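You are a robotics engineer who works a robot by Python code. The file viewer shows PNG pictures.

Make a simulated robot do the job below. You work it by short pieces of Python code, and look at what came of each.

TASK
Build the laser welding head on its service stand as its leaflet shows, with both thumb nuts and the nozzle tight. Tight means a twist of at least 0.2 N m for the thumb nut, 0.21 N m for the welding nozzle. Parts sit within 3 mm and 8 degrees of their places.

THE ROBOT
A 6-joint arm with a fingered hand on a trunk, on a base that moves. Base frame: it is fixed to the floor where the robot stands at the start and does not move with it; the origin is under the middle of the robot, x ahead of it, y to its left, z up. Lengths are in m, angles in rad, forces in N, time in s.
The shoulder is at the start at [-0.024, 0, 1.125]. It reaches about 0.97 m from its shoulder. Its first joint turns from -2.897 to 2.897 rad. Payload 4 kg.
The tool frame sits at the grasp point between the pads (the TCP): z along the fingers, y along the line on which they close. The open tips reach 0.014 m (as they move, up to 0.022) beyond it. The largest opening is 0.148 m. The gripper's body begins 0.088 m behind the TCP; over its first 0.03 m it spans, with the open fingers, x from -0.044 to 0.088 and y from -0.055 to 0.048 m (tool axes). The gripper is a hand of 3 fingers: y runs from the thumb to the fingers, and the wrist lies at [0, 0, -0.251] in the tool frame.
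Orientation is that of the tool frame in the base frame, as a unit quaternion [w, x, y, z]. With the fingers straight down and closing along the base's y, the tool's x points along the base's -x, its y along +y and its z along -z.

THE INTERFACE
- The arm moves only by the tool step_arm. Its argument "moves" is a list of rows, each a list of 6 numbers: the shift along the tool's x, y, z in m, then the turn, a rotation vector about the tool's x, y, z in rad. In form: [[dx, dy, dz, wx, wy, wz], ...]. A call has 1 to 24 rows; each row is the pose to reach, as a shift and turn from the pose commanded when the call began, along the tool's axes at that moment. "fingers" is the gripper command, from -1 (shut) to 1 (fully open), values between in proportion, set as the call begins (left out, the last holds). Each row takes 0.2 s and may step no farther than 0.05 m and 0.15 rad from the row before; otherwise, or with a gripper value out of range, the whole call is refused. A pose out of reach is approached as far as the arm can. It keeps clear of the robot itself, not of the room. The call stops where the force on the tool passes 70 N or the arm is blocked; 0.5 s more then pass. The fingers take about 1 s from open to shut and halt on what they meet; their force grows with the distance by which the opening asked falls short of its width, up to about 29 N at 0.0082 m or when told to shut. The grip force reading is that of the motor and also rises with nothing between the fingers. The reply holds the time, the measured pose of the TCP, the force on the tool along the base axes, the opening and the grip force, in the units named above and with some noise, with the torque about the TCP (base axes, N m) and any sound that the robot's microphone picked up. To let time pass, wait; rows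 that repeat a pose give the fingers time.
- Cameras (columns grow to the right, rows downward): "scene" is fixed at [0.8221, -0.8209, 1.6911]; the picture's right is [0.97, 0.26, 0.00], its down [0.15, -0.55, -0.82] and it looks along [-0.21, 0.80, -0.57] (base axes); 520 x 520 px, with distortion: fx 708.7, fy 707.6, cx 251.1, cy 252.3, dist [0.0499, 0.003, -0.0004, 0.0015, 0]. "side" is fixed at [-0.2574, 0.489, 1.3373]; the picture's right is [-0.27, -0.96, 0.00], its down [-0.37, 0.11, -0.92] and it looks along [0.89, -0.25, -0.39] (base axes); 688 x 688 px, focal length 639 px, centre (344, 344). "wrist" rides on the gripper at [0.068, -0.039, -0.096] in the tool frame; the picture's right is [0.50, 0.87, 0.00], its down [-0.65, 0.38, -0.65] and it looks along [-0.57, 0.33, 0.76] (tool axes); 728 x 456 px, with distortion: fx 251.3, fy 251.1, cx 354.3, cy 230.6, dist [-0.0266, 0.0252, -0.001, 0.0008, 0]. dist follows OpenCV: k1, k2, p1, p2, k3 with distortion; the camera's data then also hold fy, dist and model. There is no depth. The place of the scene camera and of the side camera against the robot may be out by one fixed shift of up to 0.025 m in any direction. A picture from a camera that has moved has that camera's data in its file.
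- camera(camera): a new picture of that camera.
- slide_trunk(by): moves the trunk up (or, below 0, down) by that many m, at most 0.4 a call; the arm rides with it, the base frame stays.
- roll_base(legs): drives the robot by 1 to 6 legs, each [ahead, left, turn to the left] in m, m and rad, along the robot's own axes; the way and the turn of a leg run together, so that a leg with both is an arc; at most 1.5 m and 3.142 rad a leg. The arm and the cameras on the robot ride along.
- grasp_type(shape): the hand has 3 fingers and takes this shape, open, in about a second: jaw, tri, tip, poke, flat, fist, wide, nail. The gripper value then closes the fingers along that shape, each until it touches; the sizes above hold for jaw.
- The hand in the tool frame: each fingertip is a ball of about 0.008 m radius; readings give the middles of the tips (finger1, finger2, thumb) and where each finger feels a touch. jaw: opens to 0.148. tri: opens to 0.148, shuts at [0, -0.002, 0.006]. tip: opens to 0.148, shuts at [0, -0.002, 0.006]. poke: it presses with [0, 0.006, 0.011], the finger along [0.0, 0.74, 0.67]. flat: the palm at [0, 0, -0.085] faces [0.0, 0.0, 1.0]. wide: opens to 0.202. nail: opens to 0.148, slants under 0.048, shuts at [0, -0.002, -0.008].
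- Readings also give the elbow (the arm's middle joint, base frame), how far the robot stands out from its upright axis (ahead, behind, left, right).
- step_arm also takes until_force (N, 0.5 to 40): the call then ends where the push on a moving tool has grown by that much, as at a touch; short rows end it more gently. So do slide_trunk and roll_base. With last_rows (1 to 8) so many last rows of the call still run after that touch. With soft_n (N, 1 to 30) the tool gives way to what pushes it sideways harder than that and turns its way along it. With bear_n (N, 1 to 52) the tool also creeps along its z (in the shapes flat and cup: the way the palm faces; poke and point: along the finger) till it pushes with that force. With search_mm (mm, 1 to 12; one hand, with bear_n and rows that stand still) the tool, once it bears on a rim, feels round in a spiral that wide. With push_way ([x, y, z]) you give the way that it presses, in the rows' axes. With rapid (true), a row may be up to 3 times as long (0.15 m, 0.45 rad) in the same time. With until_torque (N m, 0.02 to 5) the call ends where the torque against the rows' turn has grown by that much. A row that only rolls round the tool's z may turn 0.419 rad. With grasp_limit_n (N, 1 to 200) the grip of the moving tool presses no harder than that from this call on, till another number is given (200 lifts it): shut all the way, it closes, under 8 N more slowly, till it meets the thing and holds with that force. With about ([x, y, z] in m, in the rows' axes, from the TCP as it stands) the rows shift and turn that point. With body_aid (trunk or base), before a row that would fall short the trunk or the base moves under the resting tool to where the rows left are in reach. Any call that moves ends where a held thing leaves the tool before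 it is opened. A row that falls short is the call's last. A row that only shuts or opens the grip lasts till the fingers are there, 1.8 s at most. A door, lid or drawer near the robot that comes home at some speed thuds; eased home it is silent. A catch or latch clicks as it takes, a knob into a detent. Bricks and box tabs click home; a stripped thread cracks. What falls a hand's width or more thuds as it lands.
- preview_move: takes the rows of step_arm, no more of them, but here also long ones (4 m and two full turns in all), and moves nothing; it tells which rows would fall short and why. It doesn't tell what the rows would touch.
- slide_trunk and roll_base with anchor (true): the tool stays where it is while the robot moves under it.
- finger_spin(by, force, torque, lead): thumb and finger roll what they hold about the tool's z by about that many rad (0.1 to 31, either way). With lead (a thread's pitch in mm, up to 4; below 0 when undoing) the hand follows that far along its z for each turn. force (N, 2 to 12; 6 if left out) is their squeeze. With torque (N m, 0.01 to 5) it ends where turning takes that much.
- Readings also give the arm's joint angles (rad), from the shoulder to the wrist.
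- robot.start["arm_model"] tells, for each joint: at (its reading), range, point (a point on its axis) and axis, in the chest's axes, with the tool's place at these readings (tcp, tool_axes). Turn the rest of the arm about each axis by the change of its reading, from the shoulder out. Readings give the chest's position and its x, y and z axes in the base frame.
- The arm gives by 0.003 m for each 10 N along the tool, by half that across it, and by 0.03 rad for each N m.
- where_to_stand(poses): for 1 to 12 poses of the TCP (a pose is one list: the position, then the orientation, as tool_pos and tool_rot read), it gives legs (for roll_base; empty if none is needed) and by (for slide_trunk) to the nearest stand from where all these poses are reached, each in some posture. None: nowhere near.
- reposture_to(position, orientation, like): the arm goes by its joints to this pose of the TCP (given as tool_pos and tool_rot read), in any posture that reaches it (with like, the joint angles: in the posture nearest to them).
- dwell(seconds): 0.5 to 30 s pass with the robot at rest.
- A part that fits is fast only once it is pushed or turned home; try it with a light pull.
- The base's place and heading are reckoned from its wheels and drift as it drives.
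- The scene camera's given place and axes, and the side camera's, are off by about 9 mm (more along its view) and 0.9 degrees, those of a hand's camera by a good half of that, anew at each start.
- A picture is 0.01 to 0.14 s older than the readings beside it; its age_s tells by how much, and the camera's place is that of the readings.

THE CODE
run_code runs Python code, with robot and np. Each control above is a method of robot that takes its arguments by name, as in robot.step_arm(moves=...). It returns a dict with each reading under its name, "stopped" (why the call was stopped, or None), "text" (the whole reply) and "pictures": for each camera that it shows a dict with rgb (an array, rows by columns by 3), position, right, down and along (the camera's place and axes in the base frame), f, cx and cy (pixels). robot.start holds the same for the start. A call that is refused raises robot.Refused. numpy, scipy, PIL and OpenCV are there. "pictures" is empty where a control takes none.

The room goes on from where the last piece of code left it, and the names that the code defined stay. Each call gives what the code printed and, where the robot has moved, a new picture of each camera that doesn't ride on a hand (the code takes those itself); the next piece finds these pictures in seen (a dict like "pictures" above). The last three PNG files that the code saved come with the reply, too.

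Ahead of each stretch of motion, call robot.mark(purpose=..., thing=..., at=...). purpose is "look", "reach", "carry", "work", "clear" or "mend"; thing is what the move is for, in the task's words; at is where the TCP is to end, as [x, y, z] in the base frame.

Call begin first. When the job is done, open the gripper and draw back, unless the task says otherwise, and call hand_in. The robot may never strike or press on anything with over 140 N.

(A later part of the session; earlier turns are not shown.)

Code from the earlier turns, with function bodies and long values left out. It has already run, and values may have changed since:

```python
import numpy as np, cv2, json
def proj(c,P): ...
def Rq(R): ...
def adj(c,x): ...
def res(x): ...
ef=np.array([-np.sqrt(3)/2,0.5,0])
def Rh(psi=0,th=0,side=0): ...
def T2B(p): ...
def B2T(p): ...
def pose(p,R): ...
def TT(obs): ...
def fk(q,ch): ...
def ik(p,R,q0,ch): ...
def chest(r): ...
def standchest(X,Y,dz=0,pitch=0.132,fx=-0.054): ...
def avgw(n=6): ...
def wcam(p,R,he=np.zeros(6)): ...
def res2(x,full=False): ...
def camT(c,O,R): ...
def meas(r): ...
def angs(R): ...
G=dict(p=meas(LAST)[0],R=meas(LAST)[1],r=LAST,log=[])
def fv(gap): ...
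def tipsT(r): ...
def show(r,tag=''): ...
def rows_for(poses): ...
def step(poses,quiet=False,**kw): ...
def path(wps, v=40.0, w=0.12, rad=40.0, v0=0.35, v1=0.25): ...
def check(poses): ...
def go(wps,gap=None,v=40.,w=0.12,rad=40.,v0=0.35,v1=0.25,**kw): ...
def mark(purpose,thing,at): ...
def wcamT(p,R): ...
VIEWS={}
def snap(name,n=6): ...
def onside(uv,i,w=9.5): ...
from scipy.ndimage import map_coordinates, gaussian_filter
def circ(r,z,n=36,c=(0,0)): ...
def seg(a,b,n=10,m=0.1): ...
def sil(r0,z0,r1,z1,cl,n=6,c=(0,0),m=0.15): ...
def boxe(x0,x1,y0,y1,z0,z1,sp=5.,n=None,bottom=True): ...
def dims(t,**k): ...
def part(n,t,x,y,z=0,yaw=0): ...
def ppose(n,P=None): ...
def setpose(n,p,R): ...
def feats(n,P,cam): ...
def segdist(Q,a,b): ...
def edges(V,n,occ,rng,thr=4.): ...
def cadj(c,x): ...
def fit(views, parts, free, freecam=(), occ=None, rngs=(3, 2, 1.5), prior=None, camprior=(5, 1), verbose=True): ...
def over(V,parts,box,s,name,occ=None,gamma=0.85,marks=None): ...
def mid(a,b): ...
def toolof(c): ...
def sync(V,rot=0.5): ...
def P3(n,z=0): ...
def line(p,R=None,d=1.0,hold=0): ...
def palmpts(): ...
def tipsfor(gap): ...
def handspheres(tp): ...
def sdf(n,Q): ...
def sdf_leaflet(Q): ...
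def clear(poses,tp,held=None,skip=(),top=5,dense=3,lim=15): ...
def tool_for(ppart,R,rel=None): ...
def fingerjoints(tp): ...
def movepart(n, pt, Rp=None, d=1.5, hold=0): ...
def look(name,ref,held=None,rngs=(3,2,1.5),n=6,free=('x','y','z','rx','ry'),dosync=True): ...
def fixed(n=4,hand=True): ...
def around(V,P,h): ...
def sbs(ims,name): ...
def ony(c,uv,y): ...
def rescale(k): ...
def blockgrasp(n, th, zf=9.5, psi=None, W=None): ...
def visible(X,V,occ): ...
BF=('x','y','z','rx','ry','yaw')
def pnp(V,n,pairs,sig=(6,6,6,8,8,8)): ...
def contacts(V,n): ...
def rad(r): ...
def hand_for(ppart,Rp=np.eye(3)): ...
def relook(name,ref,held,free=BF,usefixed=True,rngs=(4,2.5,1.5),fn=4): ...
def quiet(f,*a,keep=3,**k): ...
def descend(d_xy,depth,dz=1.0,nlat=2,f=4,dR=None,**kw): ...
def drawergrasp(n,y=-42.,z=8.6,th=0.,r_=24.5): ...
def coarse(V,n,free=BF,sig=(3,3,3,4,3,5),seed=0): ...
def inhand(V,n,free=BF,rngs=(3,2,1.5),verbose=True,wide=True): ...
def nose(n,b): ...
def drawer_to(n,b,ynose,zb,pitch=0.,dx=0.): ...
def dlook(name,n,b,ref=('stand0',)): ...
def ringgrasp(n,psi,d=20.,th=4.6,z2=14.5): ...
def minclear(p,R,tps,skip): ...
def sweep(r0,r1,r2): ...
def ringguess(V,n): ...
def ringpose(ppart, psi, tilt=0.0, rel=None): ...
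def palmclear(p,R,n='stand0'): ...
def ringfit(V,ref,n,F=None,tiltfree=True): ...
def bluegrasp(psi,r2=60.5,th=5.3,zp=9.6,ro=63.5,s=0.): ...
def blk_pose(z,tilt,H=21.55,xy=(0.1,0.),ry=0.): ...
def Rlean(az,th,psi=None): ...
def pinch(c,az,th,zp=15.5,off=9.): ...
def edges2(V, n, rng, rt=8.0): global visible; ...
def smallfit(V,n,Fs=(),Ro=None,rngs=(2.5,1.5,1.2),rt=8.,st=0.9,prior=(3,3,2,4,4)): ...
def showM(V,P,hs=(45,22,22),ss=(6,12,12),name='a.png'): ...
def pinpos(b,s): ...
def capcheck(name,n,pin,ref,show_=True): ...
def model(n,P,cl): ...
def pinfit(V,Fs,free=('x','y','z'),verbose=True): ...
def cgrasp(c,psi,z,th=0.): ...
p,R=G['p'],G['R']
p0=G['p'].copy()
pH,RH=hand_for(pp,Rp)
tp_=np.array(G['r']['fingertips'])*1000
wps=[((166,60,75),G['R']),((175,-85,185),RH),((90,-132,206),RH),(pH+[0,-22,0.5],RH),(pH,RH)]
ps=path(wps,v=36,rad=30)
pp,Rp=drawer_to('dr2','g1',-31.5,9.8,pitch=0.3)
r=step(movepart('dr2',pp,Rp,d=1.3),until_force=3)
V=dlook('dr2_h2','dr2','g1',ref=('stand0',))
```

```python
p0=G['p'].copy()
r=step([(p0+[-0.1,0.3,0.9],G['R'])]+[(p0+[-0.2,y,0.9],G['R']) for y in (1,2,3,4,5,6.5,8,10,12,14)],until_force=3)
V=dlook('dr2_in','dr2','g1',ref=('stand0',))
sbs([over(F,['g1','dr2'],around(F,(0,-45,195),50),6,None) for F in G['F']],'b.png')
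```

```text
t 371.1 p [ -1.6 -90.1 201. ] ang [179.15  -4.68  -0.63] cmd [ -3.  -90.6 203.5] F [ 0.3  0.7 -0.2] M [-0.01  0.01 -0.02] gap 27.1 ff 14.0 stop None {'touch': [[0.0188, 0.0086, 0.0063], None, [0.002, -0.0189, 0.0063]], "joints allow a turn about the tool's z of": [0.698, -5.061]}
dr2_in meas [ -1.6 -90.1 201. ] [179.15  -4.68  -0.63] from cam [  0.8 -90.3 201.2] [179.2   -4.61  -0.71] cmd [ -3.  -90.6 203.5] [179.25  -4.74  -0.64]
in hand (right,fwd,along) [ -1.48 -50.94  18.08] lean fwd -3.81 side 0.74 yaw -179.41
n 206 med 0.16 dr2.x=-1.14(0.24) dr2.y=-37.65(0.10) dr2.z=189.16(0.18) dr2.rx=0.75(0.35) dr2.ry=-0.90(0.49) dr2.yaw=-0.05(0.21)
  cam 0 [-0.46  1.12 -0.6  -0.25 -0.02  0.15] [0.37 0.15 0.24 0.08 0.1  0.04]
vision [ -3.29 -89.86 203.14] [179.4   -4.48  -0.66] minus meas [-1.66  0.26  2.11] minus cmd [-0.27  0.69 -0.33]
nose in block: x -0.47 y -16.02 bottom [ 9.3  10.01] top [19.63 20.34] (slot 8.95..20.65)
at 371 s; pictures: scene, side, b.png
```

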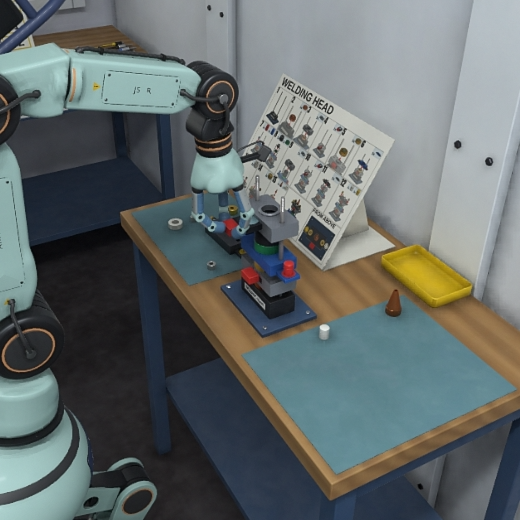

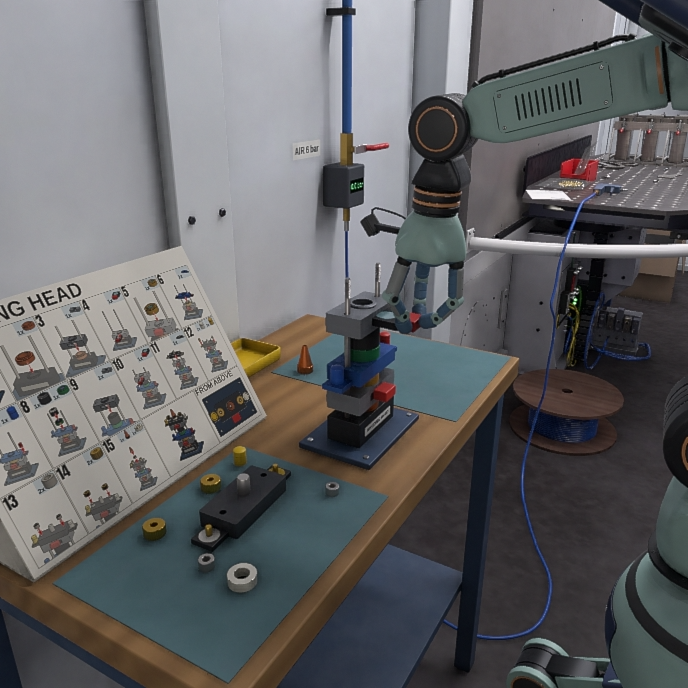

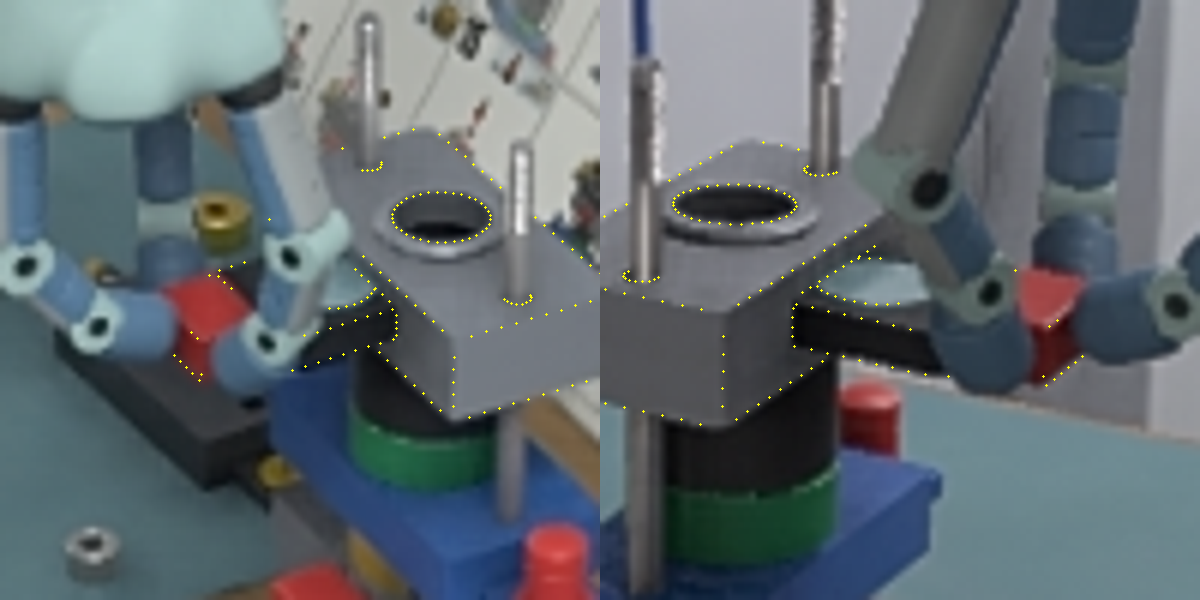

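```python
p0=G['p'].copy(); mark('work','drawer',p0+[0,38.5,0])
ys=np.r_[2,5,9,13,17,21,25,29,32,34,35.5,37,38,39,40,41,42]
r=step([(p0+[0.4*min(y/9,1),y,0.5*min(y/9,1)],G['R']) for y in ys],until_force=6)
pc=G['p'].copy()
V=snap('dr2_home'); V['cam']=wcamT(G['p'],G['R']); G['F']=fixed(6)
setpose('dr2',P3('g1')+[0,0,9.7],np.eye(3))
fit([(V,['stand0','g1','dr2'])]+[(F,['dr2','g1']) for F in G['F']],None,['dr2.x','dr2.y','dr2.z','dr2.yaw']+['g1.'+a for a in BF],freecam=[0],rngs=(3,2,1.5,1.2),camprior=(2,0.4)); print(P3('dr2')-P3('g1'),P3('dr1')-P3('g2')); sync(V)
over(V,['dr2','g1','stand0'],(0,0,728,456),1.6,'a.png')
sbs([over(F,['g1','dr2'],around(F,(0,-30,195),50),6,None) for F in G['F']],'b.png')
```

```text
t 375.3 p [ -2.  -51.6 201.3] ang [179.15  -4.68  -0.63] cmd [ -2.  -51.6 201.3] F [ 0.9 -2.5 -0.7] M [-0.03 -0.    0.02] gap 27.8 ff 13.8 stop stopped in row 17: the force on the tool changed by as much as was asked; the commanded pose now lies on the row's line, as far along as the tool got {'touch': [[0.0183, 0.0087, 0.0061], [0.002, -0.0015, -0.0005], [0.0021, -0.0176, 0.0059]], "joints allow a turn about the tool's z of": [0.698, -5.061], 'stopped in row 17': "the force on the tool changed by as much as was asked; the commanded pose now lies on the row's line, as far along as the tool got"}
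dr2_home meas [ -2.  -51.6 201.3] [179.15  -4.68  -0.63] from cam [ -1.8 -50.3 202. ] [179.13  -4.75  -0.73] cmd [ -2.  -51.6 201.3] [179.15  -4.68  -0.63]
n 239 med 0.16 dr2.x=0.42(0.47) dr2.y=1.31(0.21) dr2.z=189.86(0.26) dr2.yaw=-1.40(0.67) g1.x=-0.46(0.21) g1.y=0.56(0.17) g1.z=179.86(0.11) g1.rx=-0.08(0.30) g1.ry=-0.28(0.19) g1.yaw=-0.21(0.17)
  cam 0 [-0.46 -0.08  0.37 -0.01 -0.18  0.2 ] [0.4  0.19 0.14 0.16 0.25 0.12]
[ 0.8755  0.7447 10.0018] [ 0.6877 -0.2172  9.7491]
vision [ -1.98 -51.69 201.71] [179.36  -4.67  -0.81] minus meas [ 0.05 -0.11  0.39] minus cmd [ 0.05 -0.11  0.39]
at 375 s; pictures: scene, side, a.png, b.png
```

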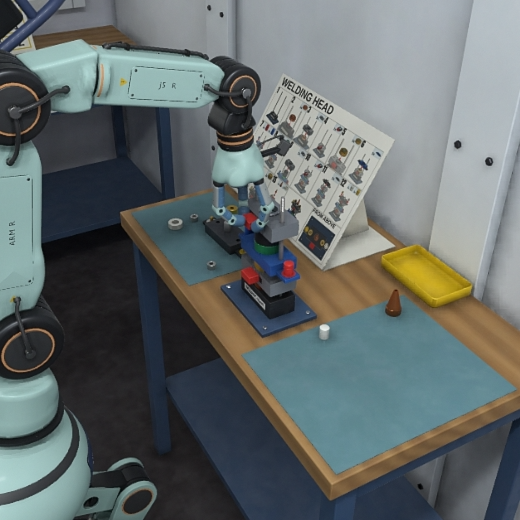

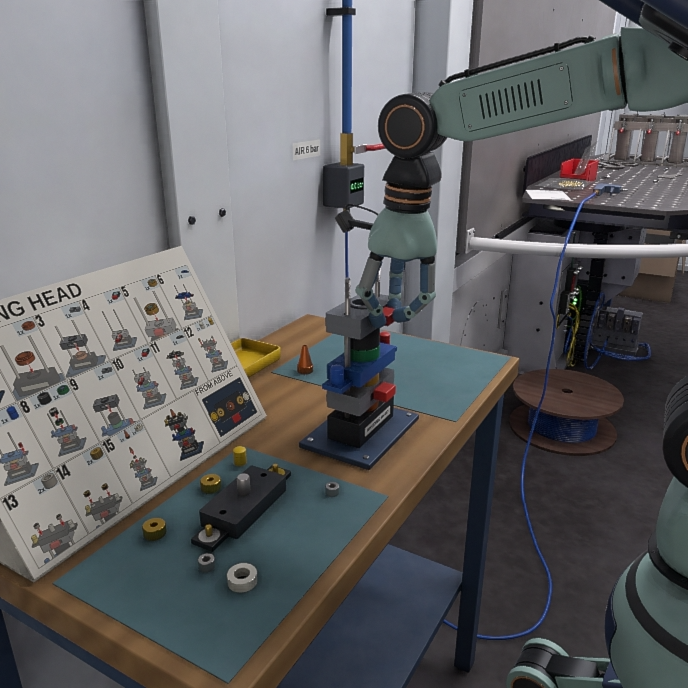

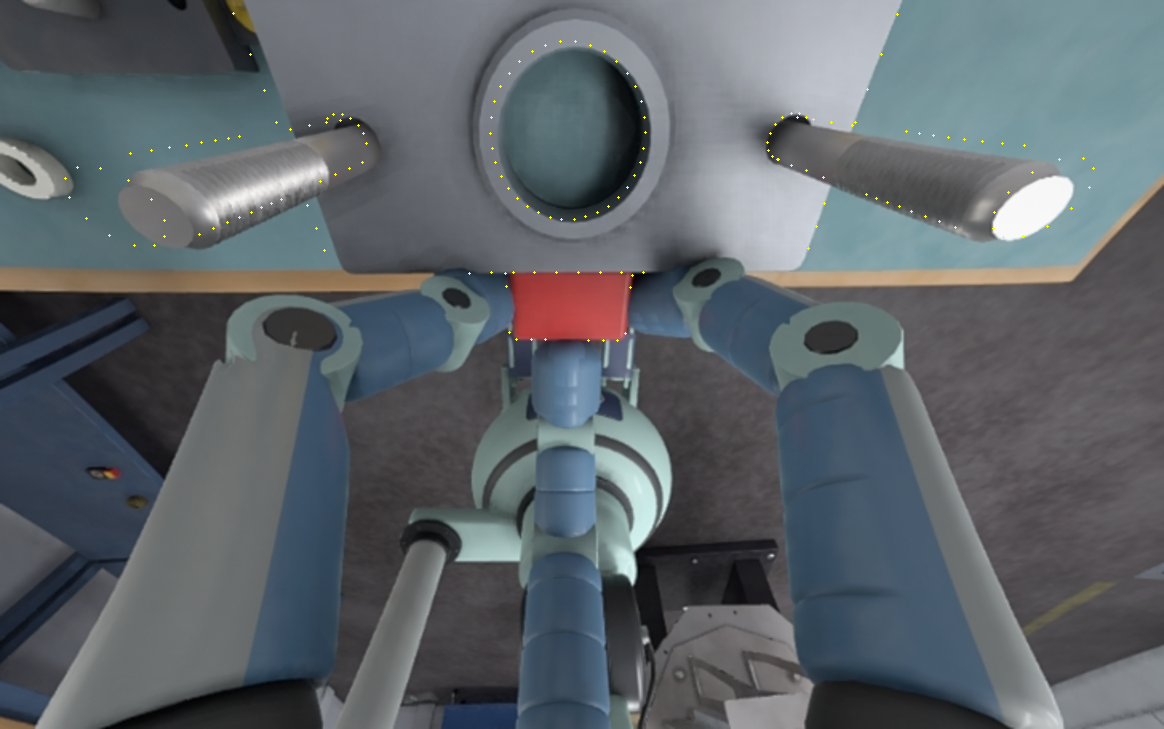

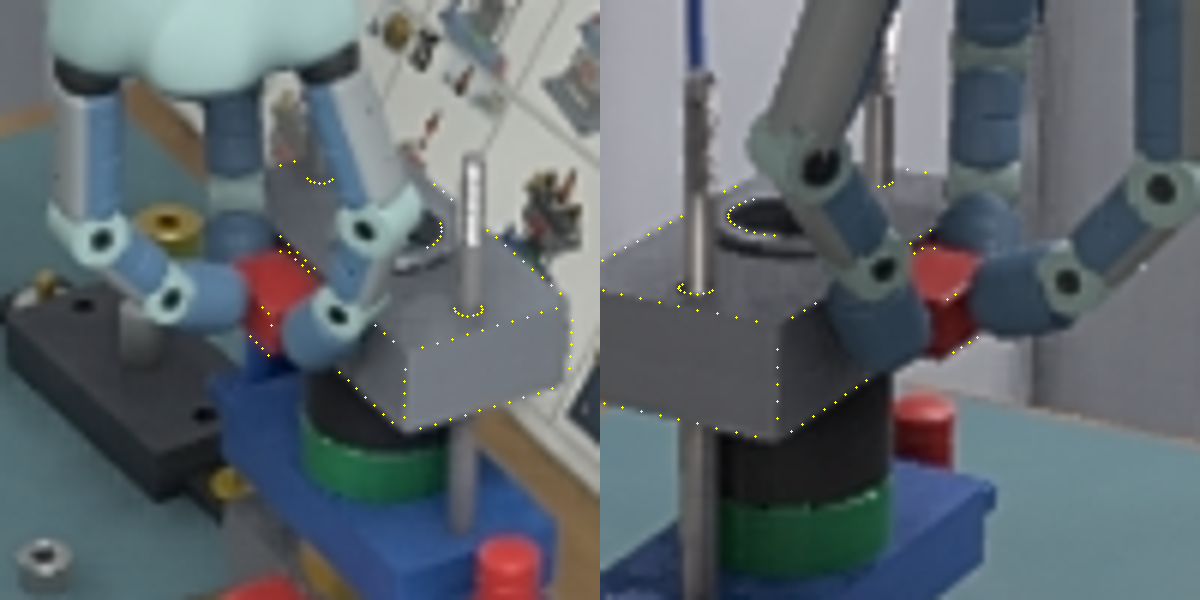

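```python
G['p']=np.array([-2.8,-51.5,203.3]); p0,R0=G['p'].copy(),G['R'].copy(); G.pop('rel',None)
mark('clear','drawer',p0+[0,-30,6])
r=step([(p0+[0,y,z],R0) for y,z in ((-0.6,0),(-1,0),(-1.5,0),(-4,0.3),(-10,1.5),(-20,4),(-32,7))],fingers=fv(42),grasp_limit_n=200); print(rad(r))
G['F']=fixed(6)
fit([(F,['dr2','g1']) for F in G['F']],None,['dr2.x','dr2.y','dr2.z']+['g1.'+a for a in BF],rngs=(2,1.5,1.2)); print(P3('dr2')-P3('g1'))
sbs([over(F,['g1','dr2'],around(F,(0,-30,195),50),6,None) for F in G['F']],'b.png')
pg,Rg,r_=blockgrasp('tp',1.0,zf=11.3); pg=pg-Rg@ef*0; print(pg,angs(Rg),clear([(pg+[0,0,30],Rg),(pg,Rg)],98,top=6))
p0=G['p'].copy()
wps=[((-15,-122,215),R0),((-150,-115,205),Rg),((-235,20,130),Rg),(pg+[0,0,60],Rg),(pg+[0,0,30],Rg)]
ps=path(wps,rad=35); print(check(ps)); print(clear(ps,98,top=5,lim=30))
```

```text
t 377.8 p [ -0.6 -83.  209.7] ang [179.15  -4.75  -0.54] cmd [ -2.8 -83.5 210.3] F [0.3 0.6 0.1] M [0.01 0.01 0.01] gap 41.5 ff 0.1 stop None {"joints allow a turn about the tool's z of": [0.698, -5.061]}
[[28.9, -0.2, 5.2], [28.1, -0.4, 5.2], [28.0, -0.1, 5.7]]
n 267 med 0.14 dr2.x=0.93(0.77) dr2.y=5.16(0.57) dr2.z=190.98(0.56) g1.x=-0.66(0.28) g1.y=0.36(0.20) g1.z=179.74(0.11) g1.rx=-0.04(0.30) g1.ry=0.02(0.19) g1.yaw=-0.46(0.24)
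[ 1.5834  4.8013 11.2401]
[-240.0007   50.1116   17.6988] [-176.8    1.    -0. ] t0-mat 3.2@1; t2-mat 3.2@1; d0-tp 4.4@1; d2-tp 4.4@1; t1-mat 4.7@1; t0-tp 4.9@1
{'n': 14, 'err': np.float64(0.0), 'margin': array([2.29, 1.11, 0.62, 2.75, 0.68, 0.4 ]), 'q6': np.float64(1.14), 'dq': np.float64(0.12), 'end': array([-0.53,  0.43,  1.4 , -0.11,  1.14,  2.57])}
t0-tp 15.5@13; t2-tp 15.5@13; t1-tp 18.4@13; d2-tp 22.0@13; d0-tp 22.0@13
at 378 s; pictures: scene, side, b.png
```

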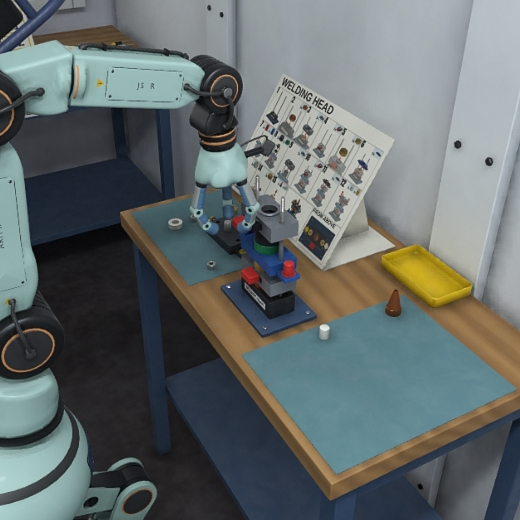

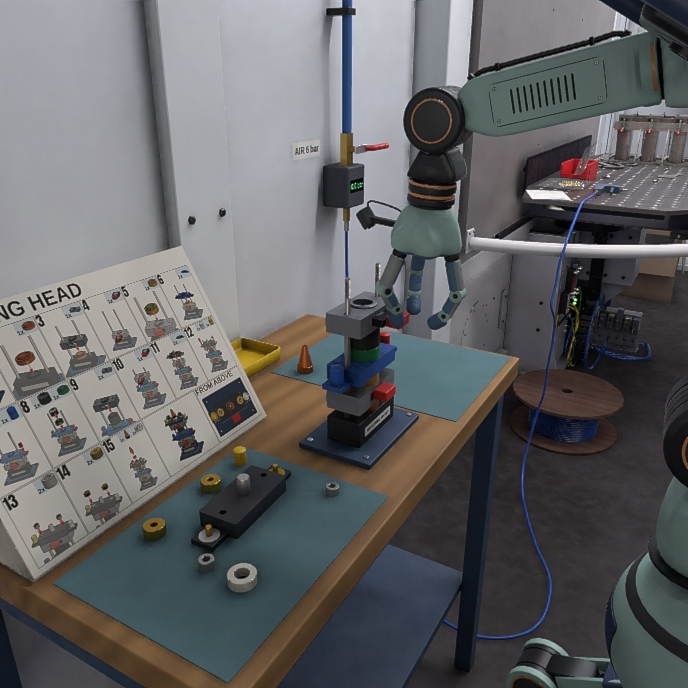

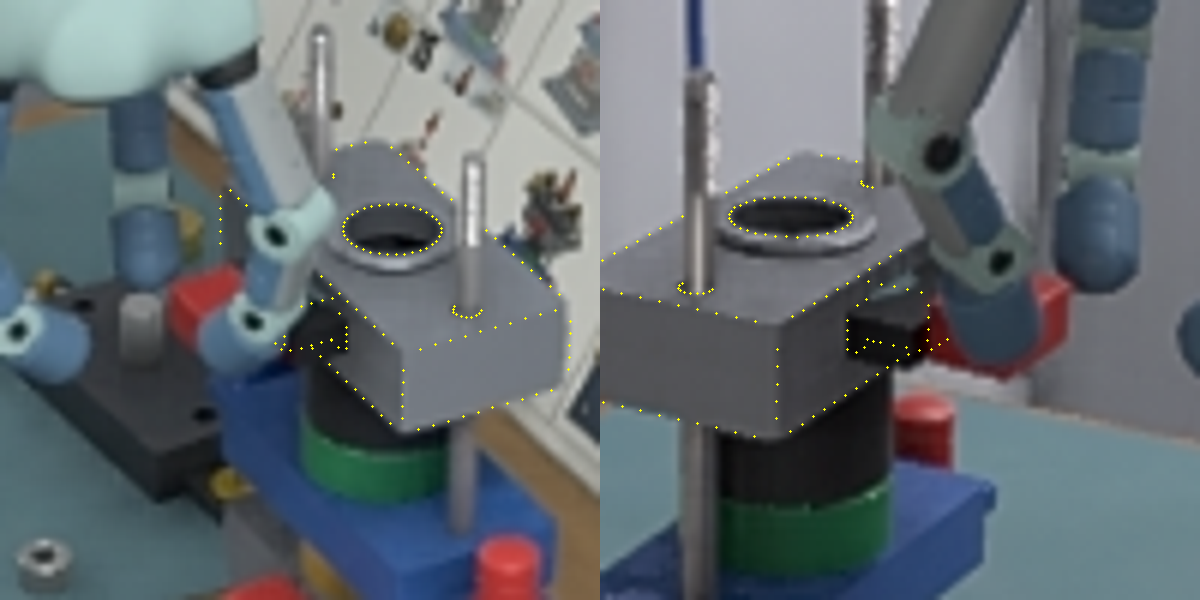

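```python
V=snap('dr2_out'); V['cam']=wcamT(G['p'],G['R']); G['F']=fixed(6)
best=[]
for y0 in (-14,-18,-22,-26):
    setpose('dr2',P3('g1')+[0,y0,9.7],np.eye(3)); V['cam']=wcamT(G['p'],G['R'])
    print(y0,end=' '); fit([(V,['stand0','g1','dr2'])]+[(F,['dr2']) for F in G['F']],None,['dr2.x','dr2.y','dr2.z','dr2.yaw'],freecam=[0],rngs=(5,3,2,1.5),camprior=(2,0.4))
    best.append((ppose('dr2'),V['cam']))
over(V,['dr2','g1','stand0'],(0,0,728,456),1.6,'a.png')
sbs([over(F,['g1','dr2'],around(F,(0,-45,195),50),6,None) for F in G['F']],'b.png')
```

```text
dr2_out meas [ -0.6 -83.  209.7] [179.15  -4.75  -0.54] from cam [ -0.4 -83.2 209.2] [179.21  -4.78  -0.76] cmd [ -2.8 -83.5 210.3] [179.25  -4.68  -0.74]
-14 n 150 med 0.19 dr2.x=-1.39(0.20) dr2.y=-16.56(0.08) dr2.z=188.98(0.18) dr2.yaw=-1.04(0.29)
  cam 0 [-0.55  1.1   1.66  0.03 -0.04  0.17] [0.3  0.15 0.24 0.07 0.11 0.08]
-18 n 150 med 0.19 dr2.x=-1.39(0.20) dr2.y=-16.56(0.08) dr2.z=188.98(0.18) dr2.yaw=-1.03(0.29)
  cam 0 [-0.54  1.1   1.66  0.03 -0.04  0.17] [0.3  0.15 0.24 0.07 0.11 0.08]
-22 n 150 med 0.19 dr2.x=-1.40(0.20) dr2.y=-16.56(0.08) dr2.z=188.98(0.18) dr2.yaw=-1.03(0.29)
  cam 0 [-0.54  1.1   1.67  0.03 -0.04  0.17] [0.3  0.15 0.24 0.07 0.11 0.08]
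-26 n 118 med 0.2 dr2.x=-1.02(0.21) dr2.y=-23.48(0.28) dr2.z=188.83(0.21) dr2.yaw=-1.21(0.41)
  cam 0 [0.25 1.06 0.95 0.03 0.12 0.15] [0.33 0.15 0.17 0.07 0.13 0.08]
at 378 s; pictures: a.png, b.png
```

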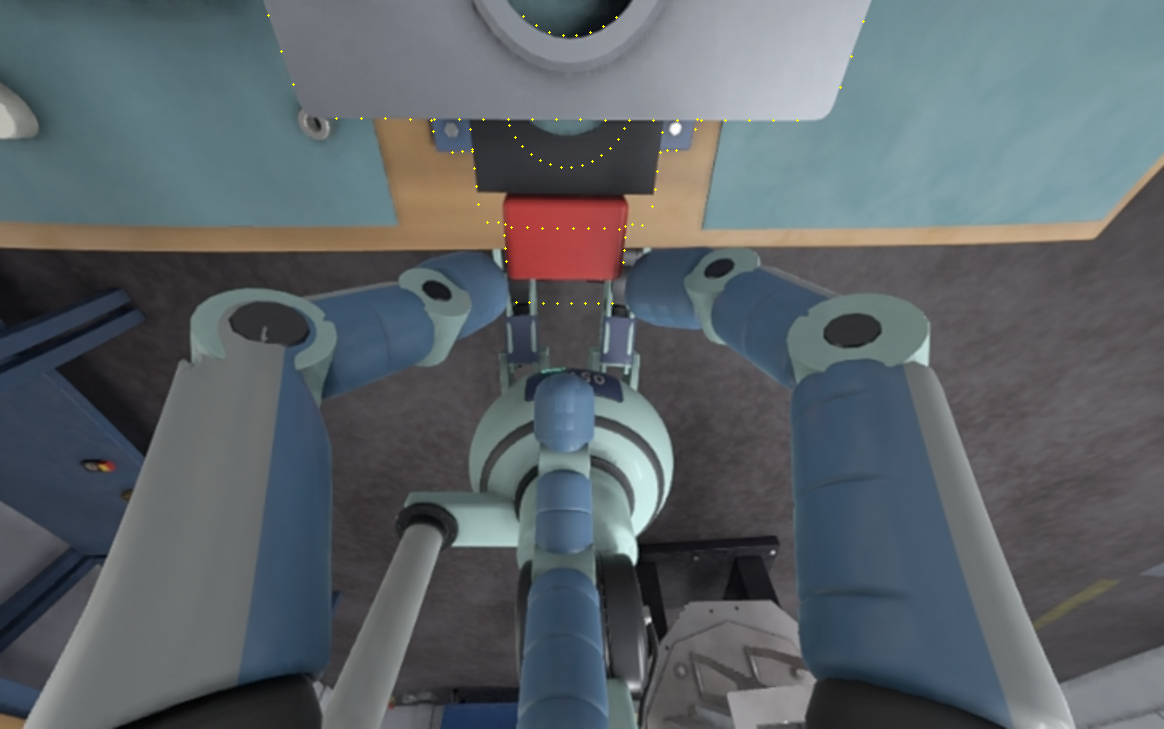

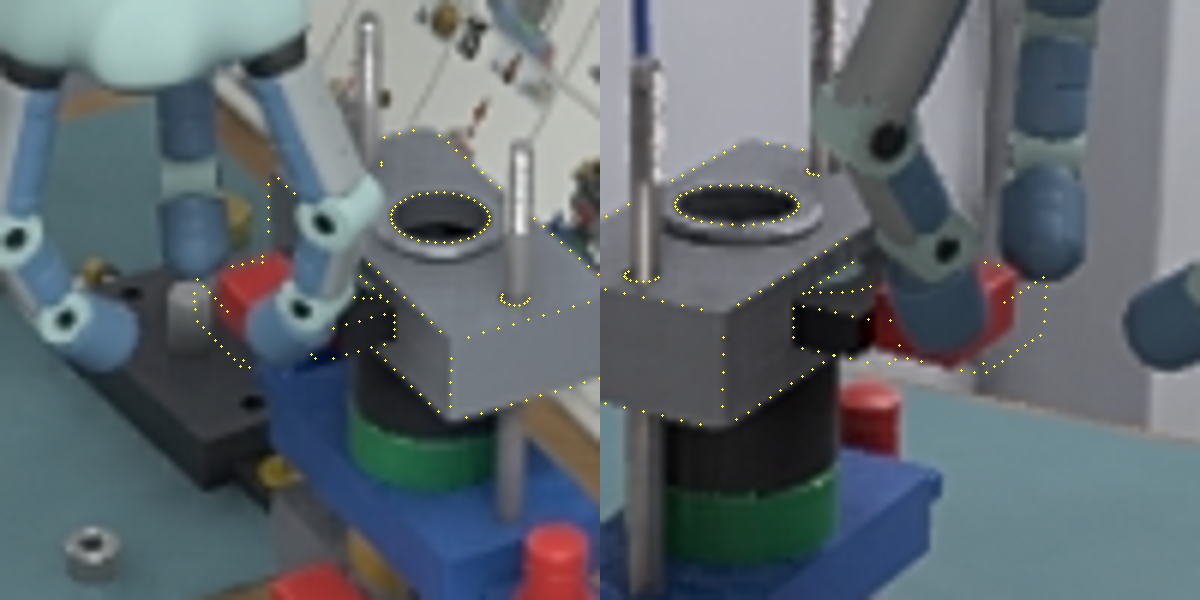

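```python
setpose('dr2',*best[0][0]); V['cam']=best[0][1]; sync(V)
p0,R0=G['p'].copy(),G['R'].copy(); mark('mend','drawer',[-1,-61,200])
r=step([(p0+[0.7,-3.5,0],R0),(p0+[1.5,-4.5,0],R0),(p0+[2,-4.5,-4],R0),(p0+[2,-3,-9],R0),(p0+[2,-1,-11],R0)],fingers=fv(8)); print(rad(r))
p0=G['p'].copy(); tp_=np.array(r['fingertips'])*1000; print((tp_@G['R'].T+p0).round(1))
ys=np.r_[2,4.5,7,10,13,16,18,20,21.5,23,24,25,26,27]
r=step([(p0+[0,y,0],G['R']) for y in ys],until_force=5); print(rad(r))
V=snap('dr2_home2'); V['cam']=wcamT(G['p']+[-1,0,2],G['R']); G['F']=fixed(6)
setpose('dr2',P3('g1')+[0,0,9.3],np.eye(3))
fit([(V,['stand0','g1','dr2'])]+[(F,['dr2','g1']) for F in G['F']],None,['dr2.x','dr2.y','dr2.z','dr2.yaw']+['g1.'+a for a in BF],freecam=[0],rngs=(4,3,2,1.5,1.2),camprior=(2,0.4)); print(P3('dr2')-P3('g1')); sync(V)
over(V,['dr2','g1','stand0'],(0,0,728,456),1.6,'a.png')
sbs([over(F,['g1','dr2'],around(F,(0,-30,195),50),6,None) for F in G['F']],'b.png')
```

```text
vision [ -3.1  -82.34 211.93] [179.42  -4.72  -0.77] minus meas [-2.51  0.69  2.2 ] minus cmd [-0.3   1.16  1.63]
 t 379.3 p [  2.9 -82.1 198.3] ang [179.04  -4.68  -0.63] cmd [ -1.1 -83.3 200.9] F [-1.3 -0.4  0.9] M [-0.    0.01  0.  ] gap 8.1 ff 0.1 stop None {"joints allow a turn about the tool's z of": [0.698, -5.061]}
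[[11.3, 0.1, 5.6], [12.4, 0.3, 6.4], [11.7, 0.1, 5.5]]
[[  8.8 -77.5 195.9]
 [ -1.5 -95.2 193.5]
 [-11.  -76.8 195.8]]
 t 381.7 p [  1.5 -65.5 197.2] ang [179.15  -4.75  -0.54] cmd [  1.5 -65.5 197.2] F [ 0.6 -2.3  0.8] M [-0.01  0.04  0.02] gap 7.8 ff 0.1 stop stopped in row 10: the force on the tool changed by as much as was asked; the commanded pose now lies on the row's line, as far along as the tool got {'touch': [None, None, [0.0056, -0.0223, -0.0034]], "joints allow a turn about the tool's z of": [0.698, -5.061], 'stopped in row 10': "the force on the tool changed by as much as was asked; the commanded pose now lies on the row's line, as far along as the tool got"}
[[11.3, 0.1, 5.6], [12.4, 0.3, 6.4], [10.2, -0.2, 5.3]]
dr2_home2 meas [  1.5 -65.5 197.2] [179.15  -4.75  -0.54] from cam [  2.4 -64.7 197.1] [179.24  -4.85  -0.74] cmd [  1.5 -65.5 197.2] [179.15  -4.75  -0.54]
n 338 med 0.18 dr2.x=-0.73(0.50) dr2.y=0.89(0.17) dr2.z=189.62(0.22) dr2.yaw=-0.61(0.71) g1.x=-0.36(0.21) g1.y=0.33(0.14) g1.z=180.07(0.10) g1.rx=-0.18(0.28) g1.ry=-0.45(0.17) g1.yaw=-0.37(0.08)
  cam 0 [-0.65 -0.23  0.51  0.25  0.12 -0.34] [0.38 0.11 0.16 0.11 0.24 0.03]
[-0.3641  0.5608  9.5501]
vision [ -0.77 -65.27 199.46] [178.81  -5.    -0.41] minus meas [-2.22  0.21  2.24] minus cmd [-2.22  0.21  2.24]
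at 382 s; pictures: scene, side, a.png, b.png
```

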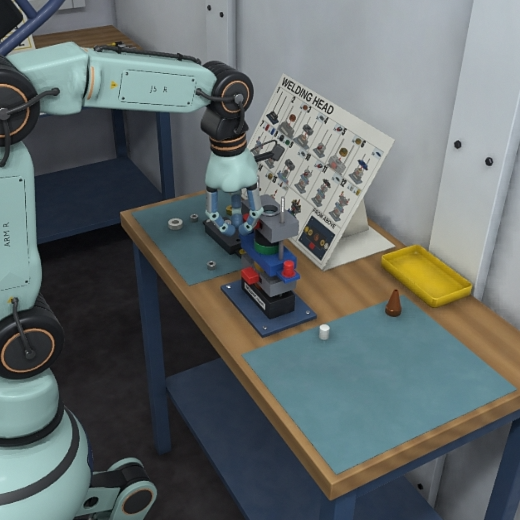

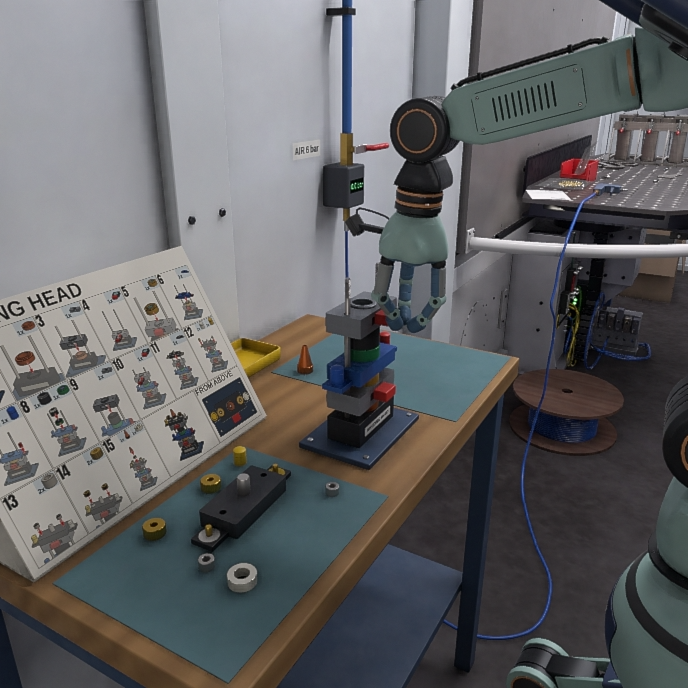

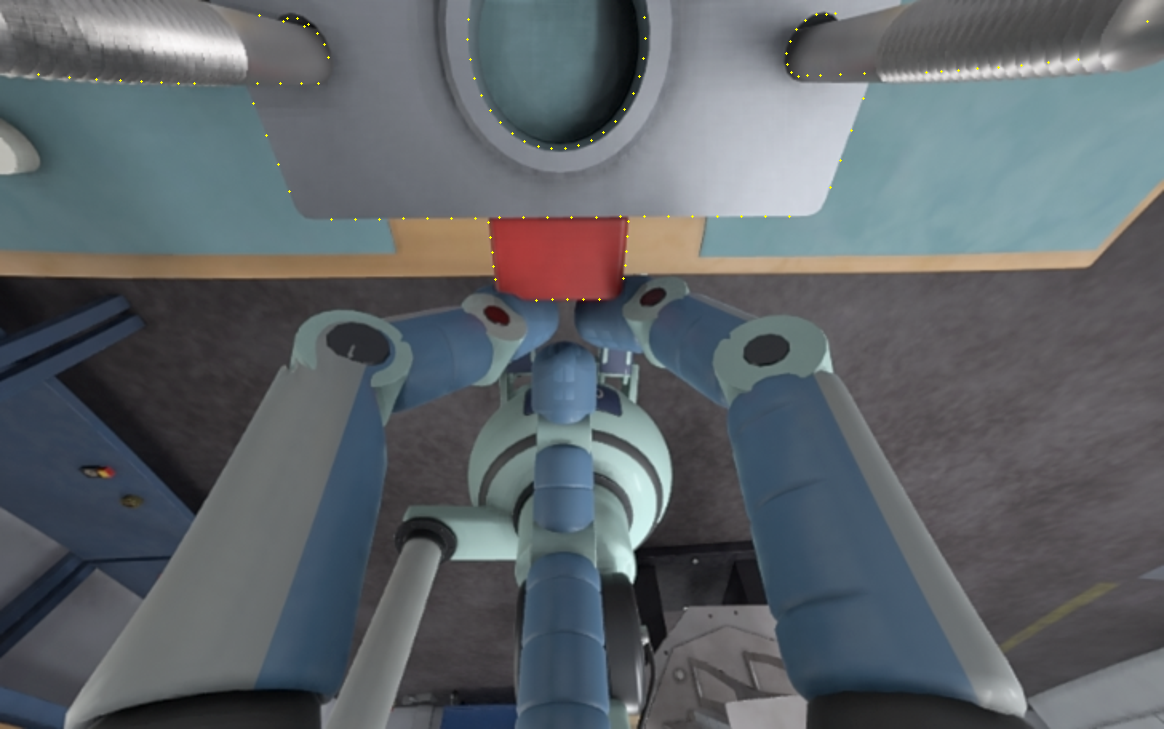

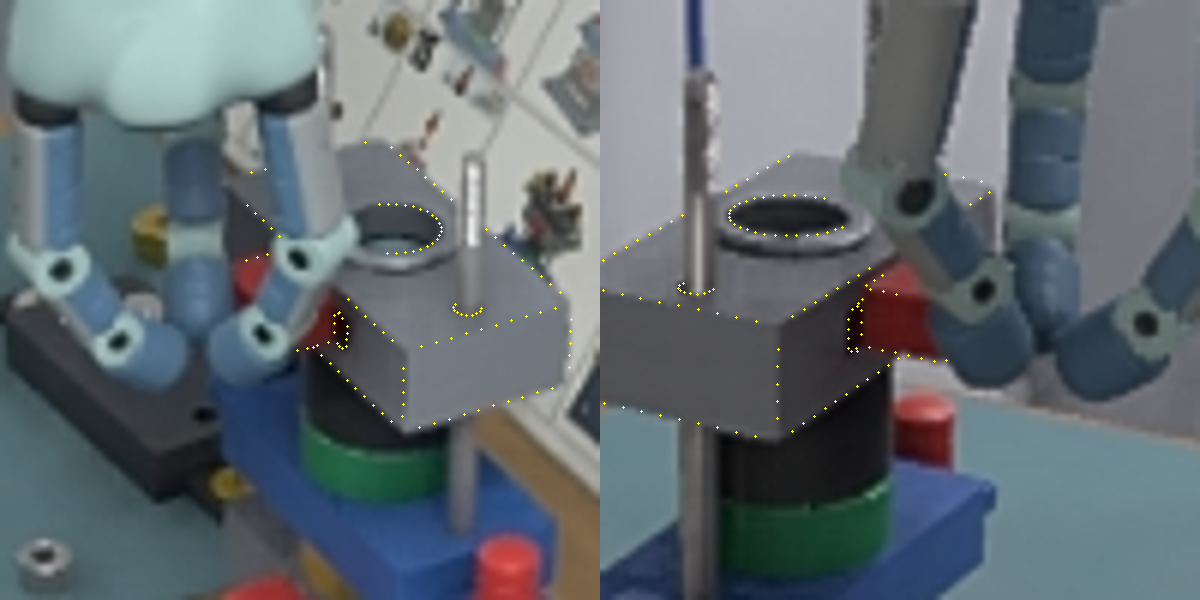

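```python
def pitch(V,sx,z0=234,z1=254):
    c=V['cam']; a0=np.arctan2(c['t'][1],c['t'][0]-sx); zs=np.arange(z0,z1,0.05); g=V['img'].astype(float).mean(2); per=np.arange(0.8,2.6,0.01); S=np.zeros(len(per))
    for a in a0+np.radians(np.arange(-60,61,10)):
        uv=proj(c,np.c_[np.full(len(zs),sx+3.8*np.cos(a)),np.full(len(zs),3.8*np.sin(a)),zs])
        if uv.min()<0 or uv[:,0].max()>727 or uv[:,1].max()>455: continue
        I=map_coordinates(g,[uv[:,1],uv[:,0]],order=3); I=(I-gaussian_filter(I,30))*np.hanning(len(I))
        S+=np.abs(np.exp(2j*np.pi*zs[None]/per[:,None])@I)**2
    return per[S.argmax()].round(2),(S.max()/(np.median(S)+1e-9)).round(1)
print(pitch(V,44),pitch(V,-44,234,250),pitch(VIEWS['bl_mid'],-44),pitch(VIEWS['bl_mid'],44,233,247),pitch(VIEWS['black_hov'],44,233,247))
p0,R0=G['p'].copy(),G['R'].copy()
mark('clear','drawer',p0+[0,-55,8])
r=step([(p0+[0,y,z],R0) for y,z in ((-4,0),(-14,1),(-32,4),(-52,9))])
pg,Rg,r_=blockgrasp('tp',1.0,zf=11.3); pg=pg+[0,0.8,0]
wps=[((-150,-118,205),Rg),((-235,20,130),Rg),(pg+[0,0,60],Rg),(pg+[0,0,30],Rg)]
ps=path(wps,rad=35); print(check(ps)); print(clear(ps,98,top=5,lim=30))
mark('reach','top plate',pg)
r=go(wps,gap=98,rad=35)
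reft=['tp','bush1','bush2','wr','nut1','nut2','ycap','stand0']
V=look('tp_h',reft)
G['F']=fixed(6)
fit([(V,['tp'])]+[(F,['tp']) for F in G['F']],None,['tp.x','tp.y','tp.yaw'],rngs=(2,1.5,1.2))
fit([(F,['dr2','g1']) for F in G['F']],None,['dr2.x','dr2.y','dr2.z']+['g1.'+a for a in BF],rngs=(2,1.5,1.2)); print(P3('dr2')-P3('g1'))
over(V,reft,(0,0,728,456),1.6,'a.png')
sbs([over(F,['g1','dr2'],around(F,(0,-30,195),50),6,None) for F in G['F']],'b.png')
```

```text
(np.float64(1.27), np.float64(38.0)) (np.float64(1.27), np.float64(6.5)) (np.float64(1.24), np.float64(39.2)) (np.float64(1.24), np.float64(111.0)) (np.float64(1.25), np.float64(72.6))
 t 383.0 p [  -1.  -115.3  207.4] ang [179.15  -4.84  -0.61] cmd [  -0.8 -117.3  208.5] F [-0.4  0.1 -0.7] M [ 0.01 -0.02  0.  ] gap 8.6 ff 0.1 stop None {"joints allow a turn about the tool's z of": [0.698, -5.061]}
{'n': 13, 'err': np.float64(0.0), 'margin': array([2.29, 1.1 , 0.59, 2.75, 0.68, 0.4 ]), 'q6': np.float64(1.14), 'dq': np.float64(0.13), 'end': array([-0.52,  0.43,  1.4 , -0.11,  1.14,  2.57])}
t0-tp 16.0@12; t2-tp 16.0@12; t1-tp 17.9@12; d0-tp 22.3@12; d2-tp 22.3@12
 t 385.9 p [-236.4   51.4   44.8] ang [-176.81    1.38   -0.07] cmd [-240.    50.9   47.7] F [-0.5  0.2  0. ] M [-0.02 -0.01  0.03] gap 98.0 ff 0.1 stop None {"joints allow a turn about the tool's z of": [0.349, -5.585]}
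tp_h meas [-236.4   51.4   44.8] [-176.81    1.38   -0.07] from cam [-235.3   53.    44. ] [-176.79    1.12   -0.16] cmd [-240.    50.9   47.7] [-176.8    1.    -0. ]
n 503 med 0.26 
  cam 0 [ 0.46  1.19 -0.47 -0.18  0.1   0.12] [0.14 0.1  0.09 0.04 0.04 0.02]
vision [-237.88   52.33   46.13] [-176.68    1.34    0.03] minus meas [-1.51  0.98  1.31] minus cmd [ 2.12  1.42 -1.57]
n 451 med 0.12 tp.x=-239.11(0.06) tp.y=37.35(0.05) tp.yaw=-176.77(0.06)
n 405 med 0.14 dr2.x=-0.79(0.37) dr2.y=0.49(0.25) dr2.z=189.81(0.19) g1.x=-0.84(0.24) g1.y=0.83(0.19) g1.z=179.74(0.11) g1.rx=-0.10(0.26) g1.ry=0.03(0.16) g1.yaw=0.09(0.23)
[ 0.0493 -0.3394 10.063 ]
at 386 s; pictures: scene, side, a.png, b.png
```

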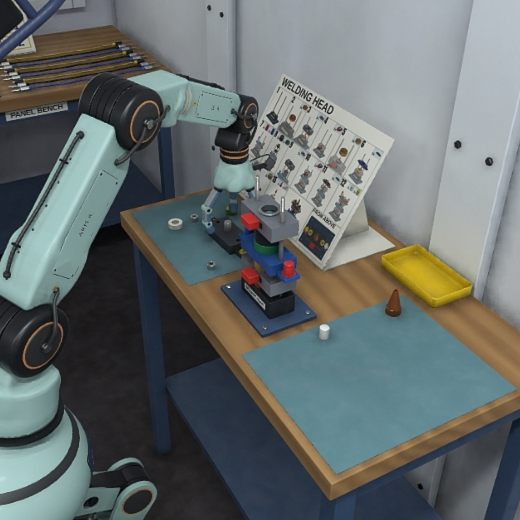

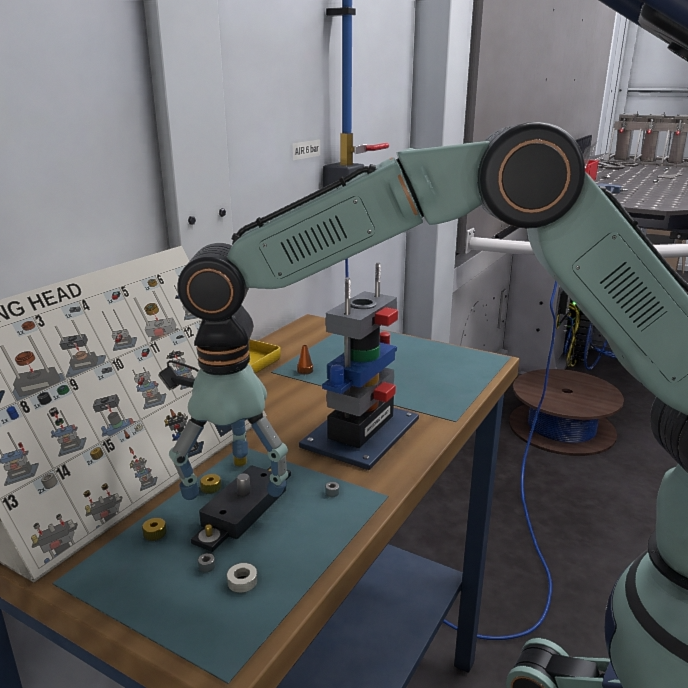

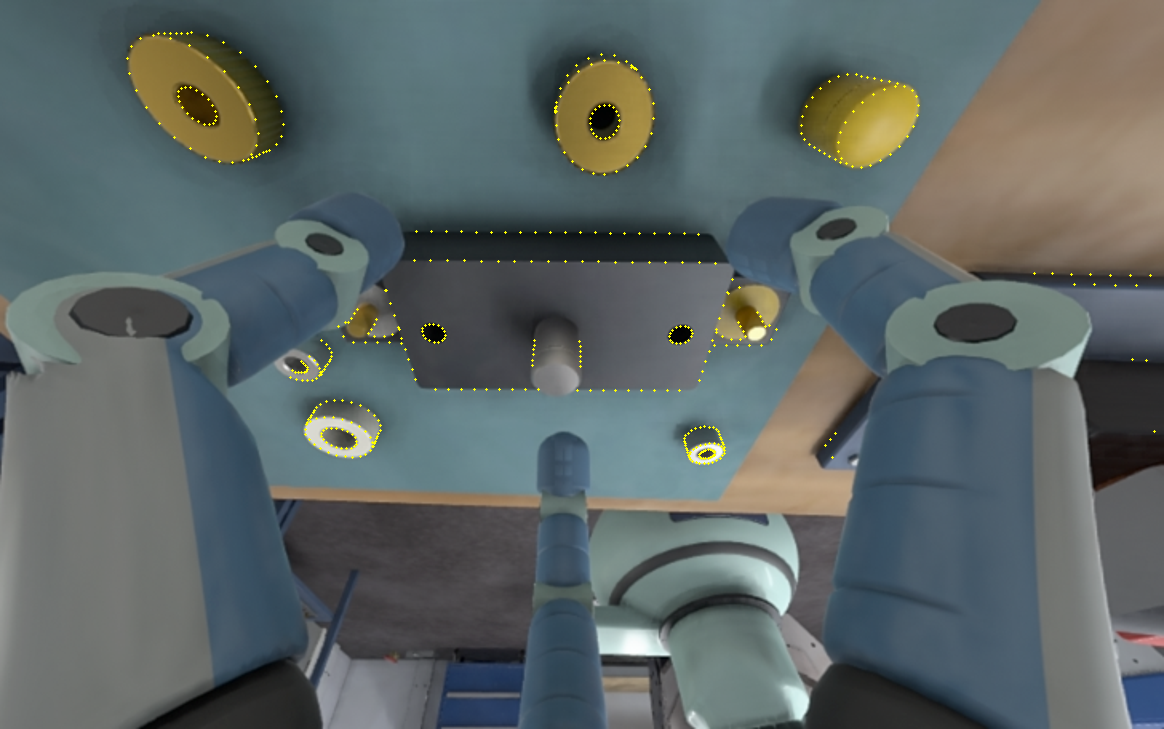

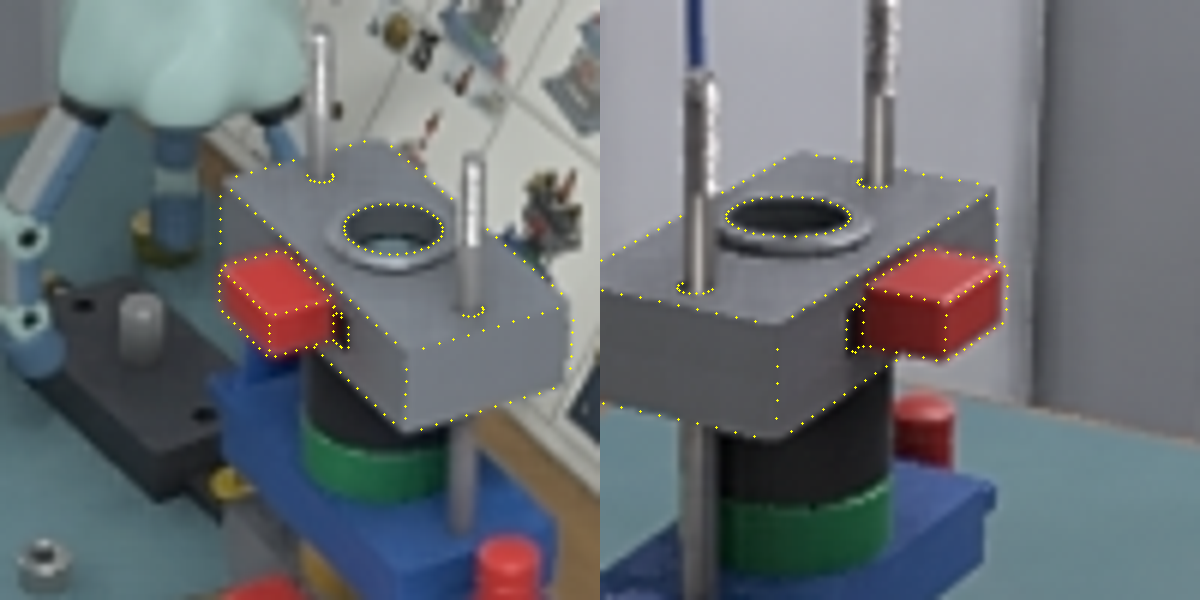

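```python
pg,Rg,r_=blockgrasp('tp',1.0,zf=11.3); pg=pg+[0,1.0,0]
d=pg-G['p']; print(d); d[:2]*=0.6
p0=G['p'].copy()
ps=[(p0+[d[0]*a,d[1]*a,d[2]*b],G['R']) for a,b in ((0.5,0.15),(1,0.4),(1,0.65),(1,0.85),(1,0.95),(1,1))]
r=step(ps,until_force=3)
V=look('tp_g',reft); contacts(V,'tp'); d=pg-G['p']; print(d)
```

```text
[ -1.9534  -1.1964 -28.4327]
 t 387.7 p [-239.5   50.7   19.4] ang [-176.81    1.22   -0.05] cmd [-239.1   51.6   17.7] F [-0.6  0.3  0.6] M [-0.01 -0.02 -0.01] gap 98.0 ff 0.1 stop None {"joints allow a turn about the tool's z of": [0.349, -5.585]}
tp_g meas [-239.5   50.7   19.4] [-176.81    1.22   -0.05] from cam [-237.8   51.5   16. ] [-176.83    1.04   -0.25] cmd [-239.1   51.6   17.7] [-176.74    1.25   -0.02]
n 255 med 0.36 
  cam 0 [-2.04 -0.45 -1.08 -0.36 -0.81 -0.26] [0.17 0.1  0.12 0.05 0.06 0.03]
vision [-240.     50.38   17.12] [-177.06    1.57   -0.89] minus meas [-0.46 -0.3  -2.3 ] minus cmd [-0.95 -1.24 -0.58]
tips in part [[-49.7, -41.2, 11.4], [1.5, 44.0, 12.9], [49.4, -41.7, 10.0]] touch []
[0.166  0.757  0.5768]
at 388 s; pictures: scene, side
```

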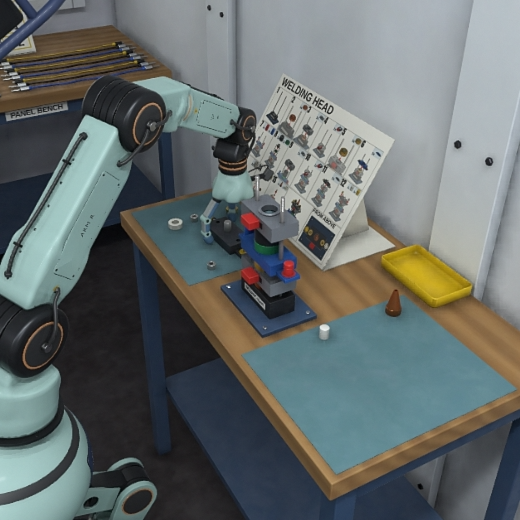

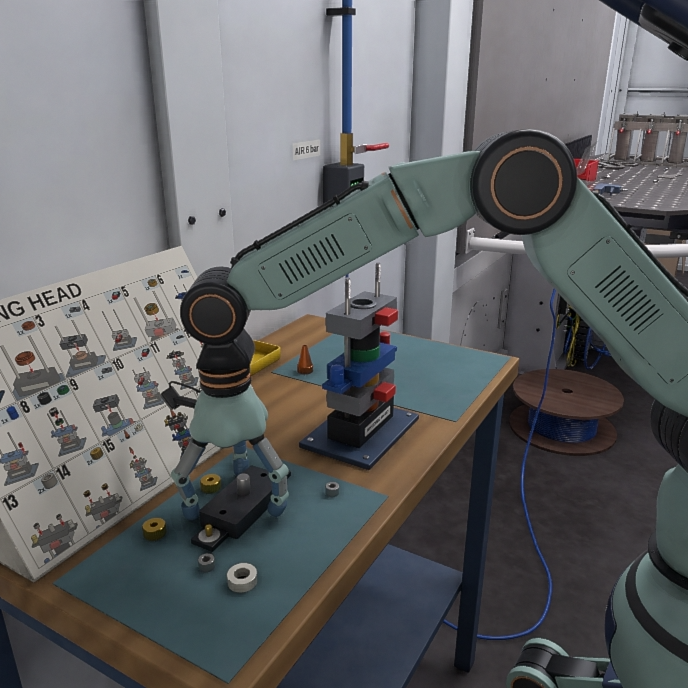

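```python
G['p']=np.array([-240.3,51.5,19.]); G['R']=Rh(-176.75,1.25,0)
V=look('tp_g',reft,rngs=(6,4,2.5,1.5)); contacts(V,'tp'); d=pg-G['p']; print(d)
over(V,reft,(0,0,728,456),1.6,'a.png')
```

```text
tp_g meas [-239.5   50.7   19.4] [-176.81    1.22   -0.05] from cam [-237.8   51.5   16. ] [-176.83    1.04   -0.25] cmd [-240.3   51.5   19. ] [-176.75    1.25    0.  ]
n 454 med 0.28 
  cam 0 [-1.11 -0.91  0.81 -0.1   0.14  0.1 ] [0.11 0.07 0.06 0.04 0.04 0.02]
vision [-240.86   50.28   19.4 ] [-176.7     1.26    0.05] minus meas [-1.31 -0.4  -0.03] minus cmd [-0.56 -1.22  0.4 ]
tips in part [[-48.5, -41.4, 13.0], [2.0, 44.0, 14.8], [50.5, -41.4, 13.2]] touch []
[ 1.0247  0.8611 -1.6966]
at 388 s; pictures: a.png
```

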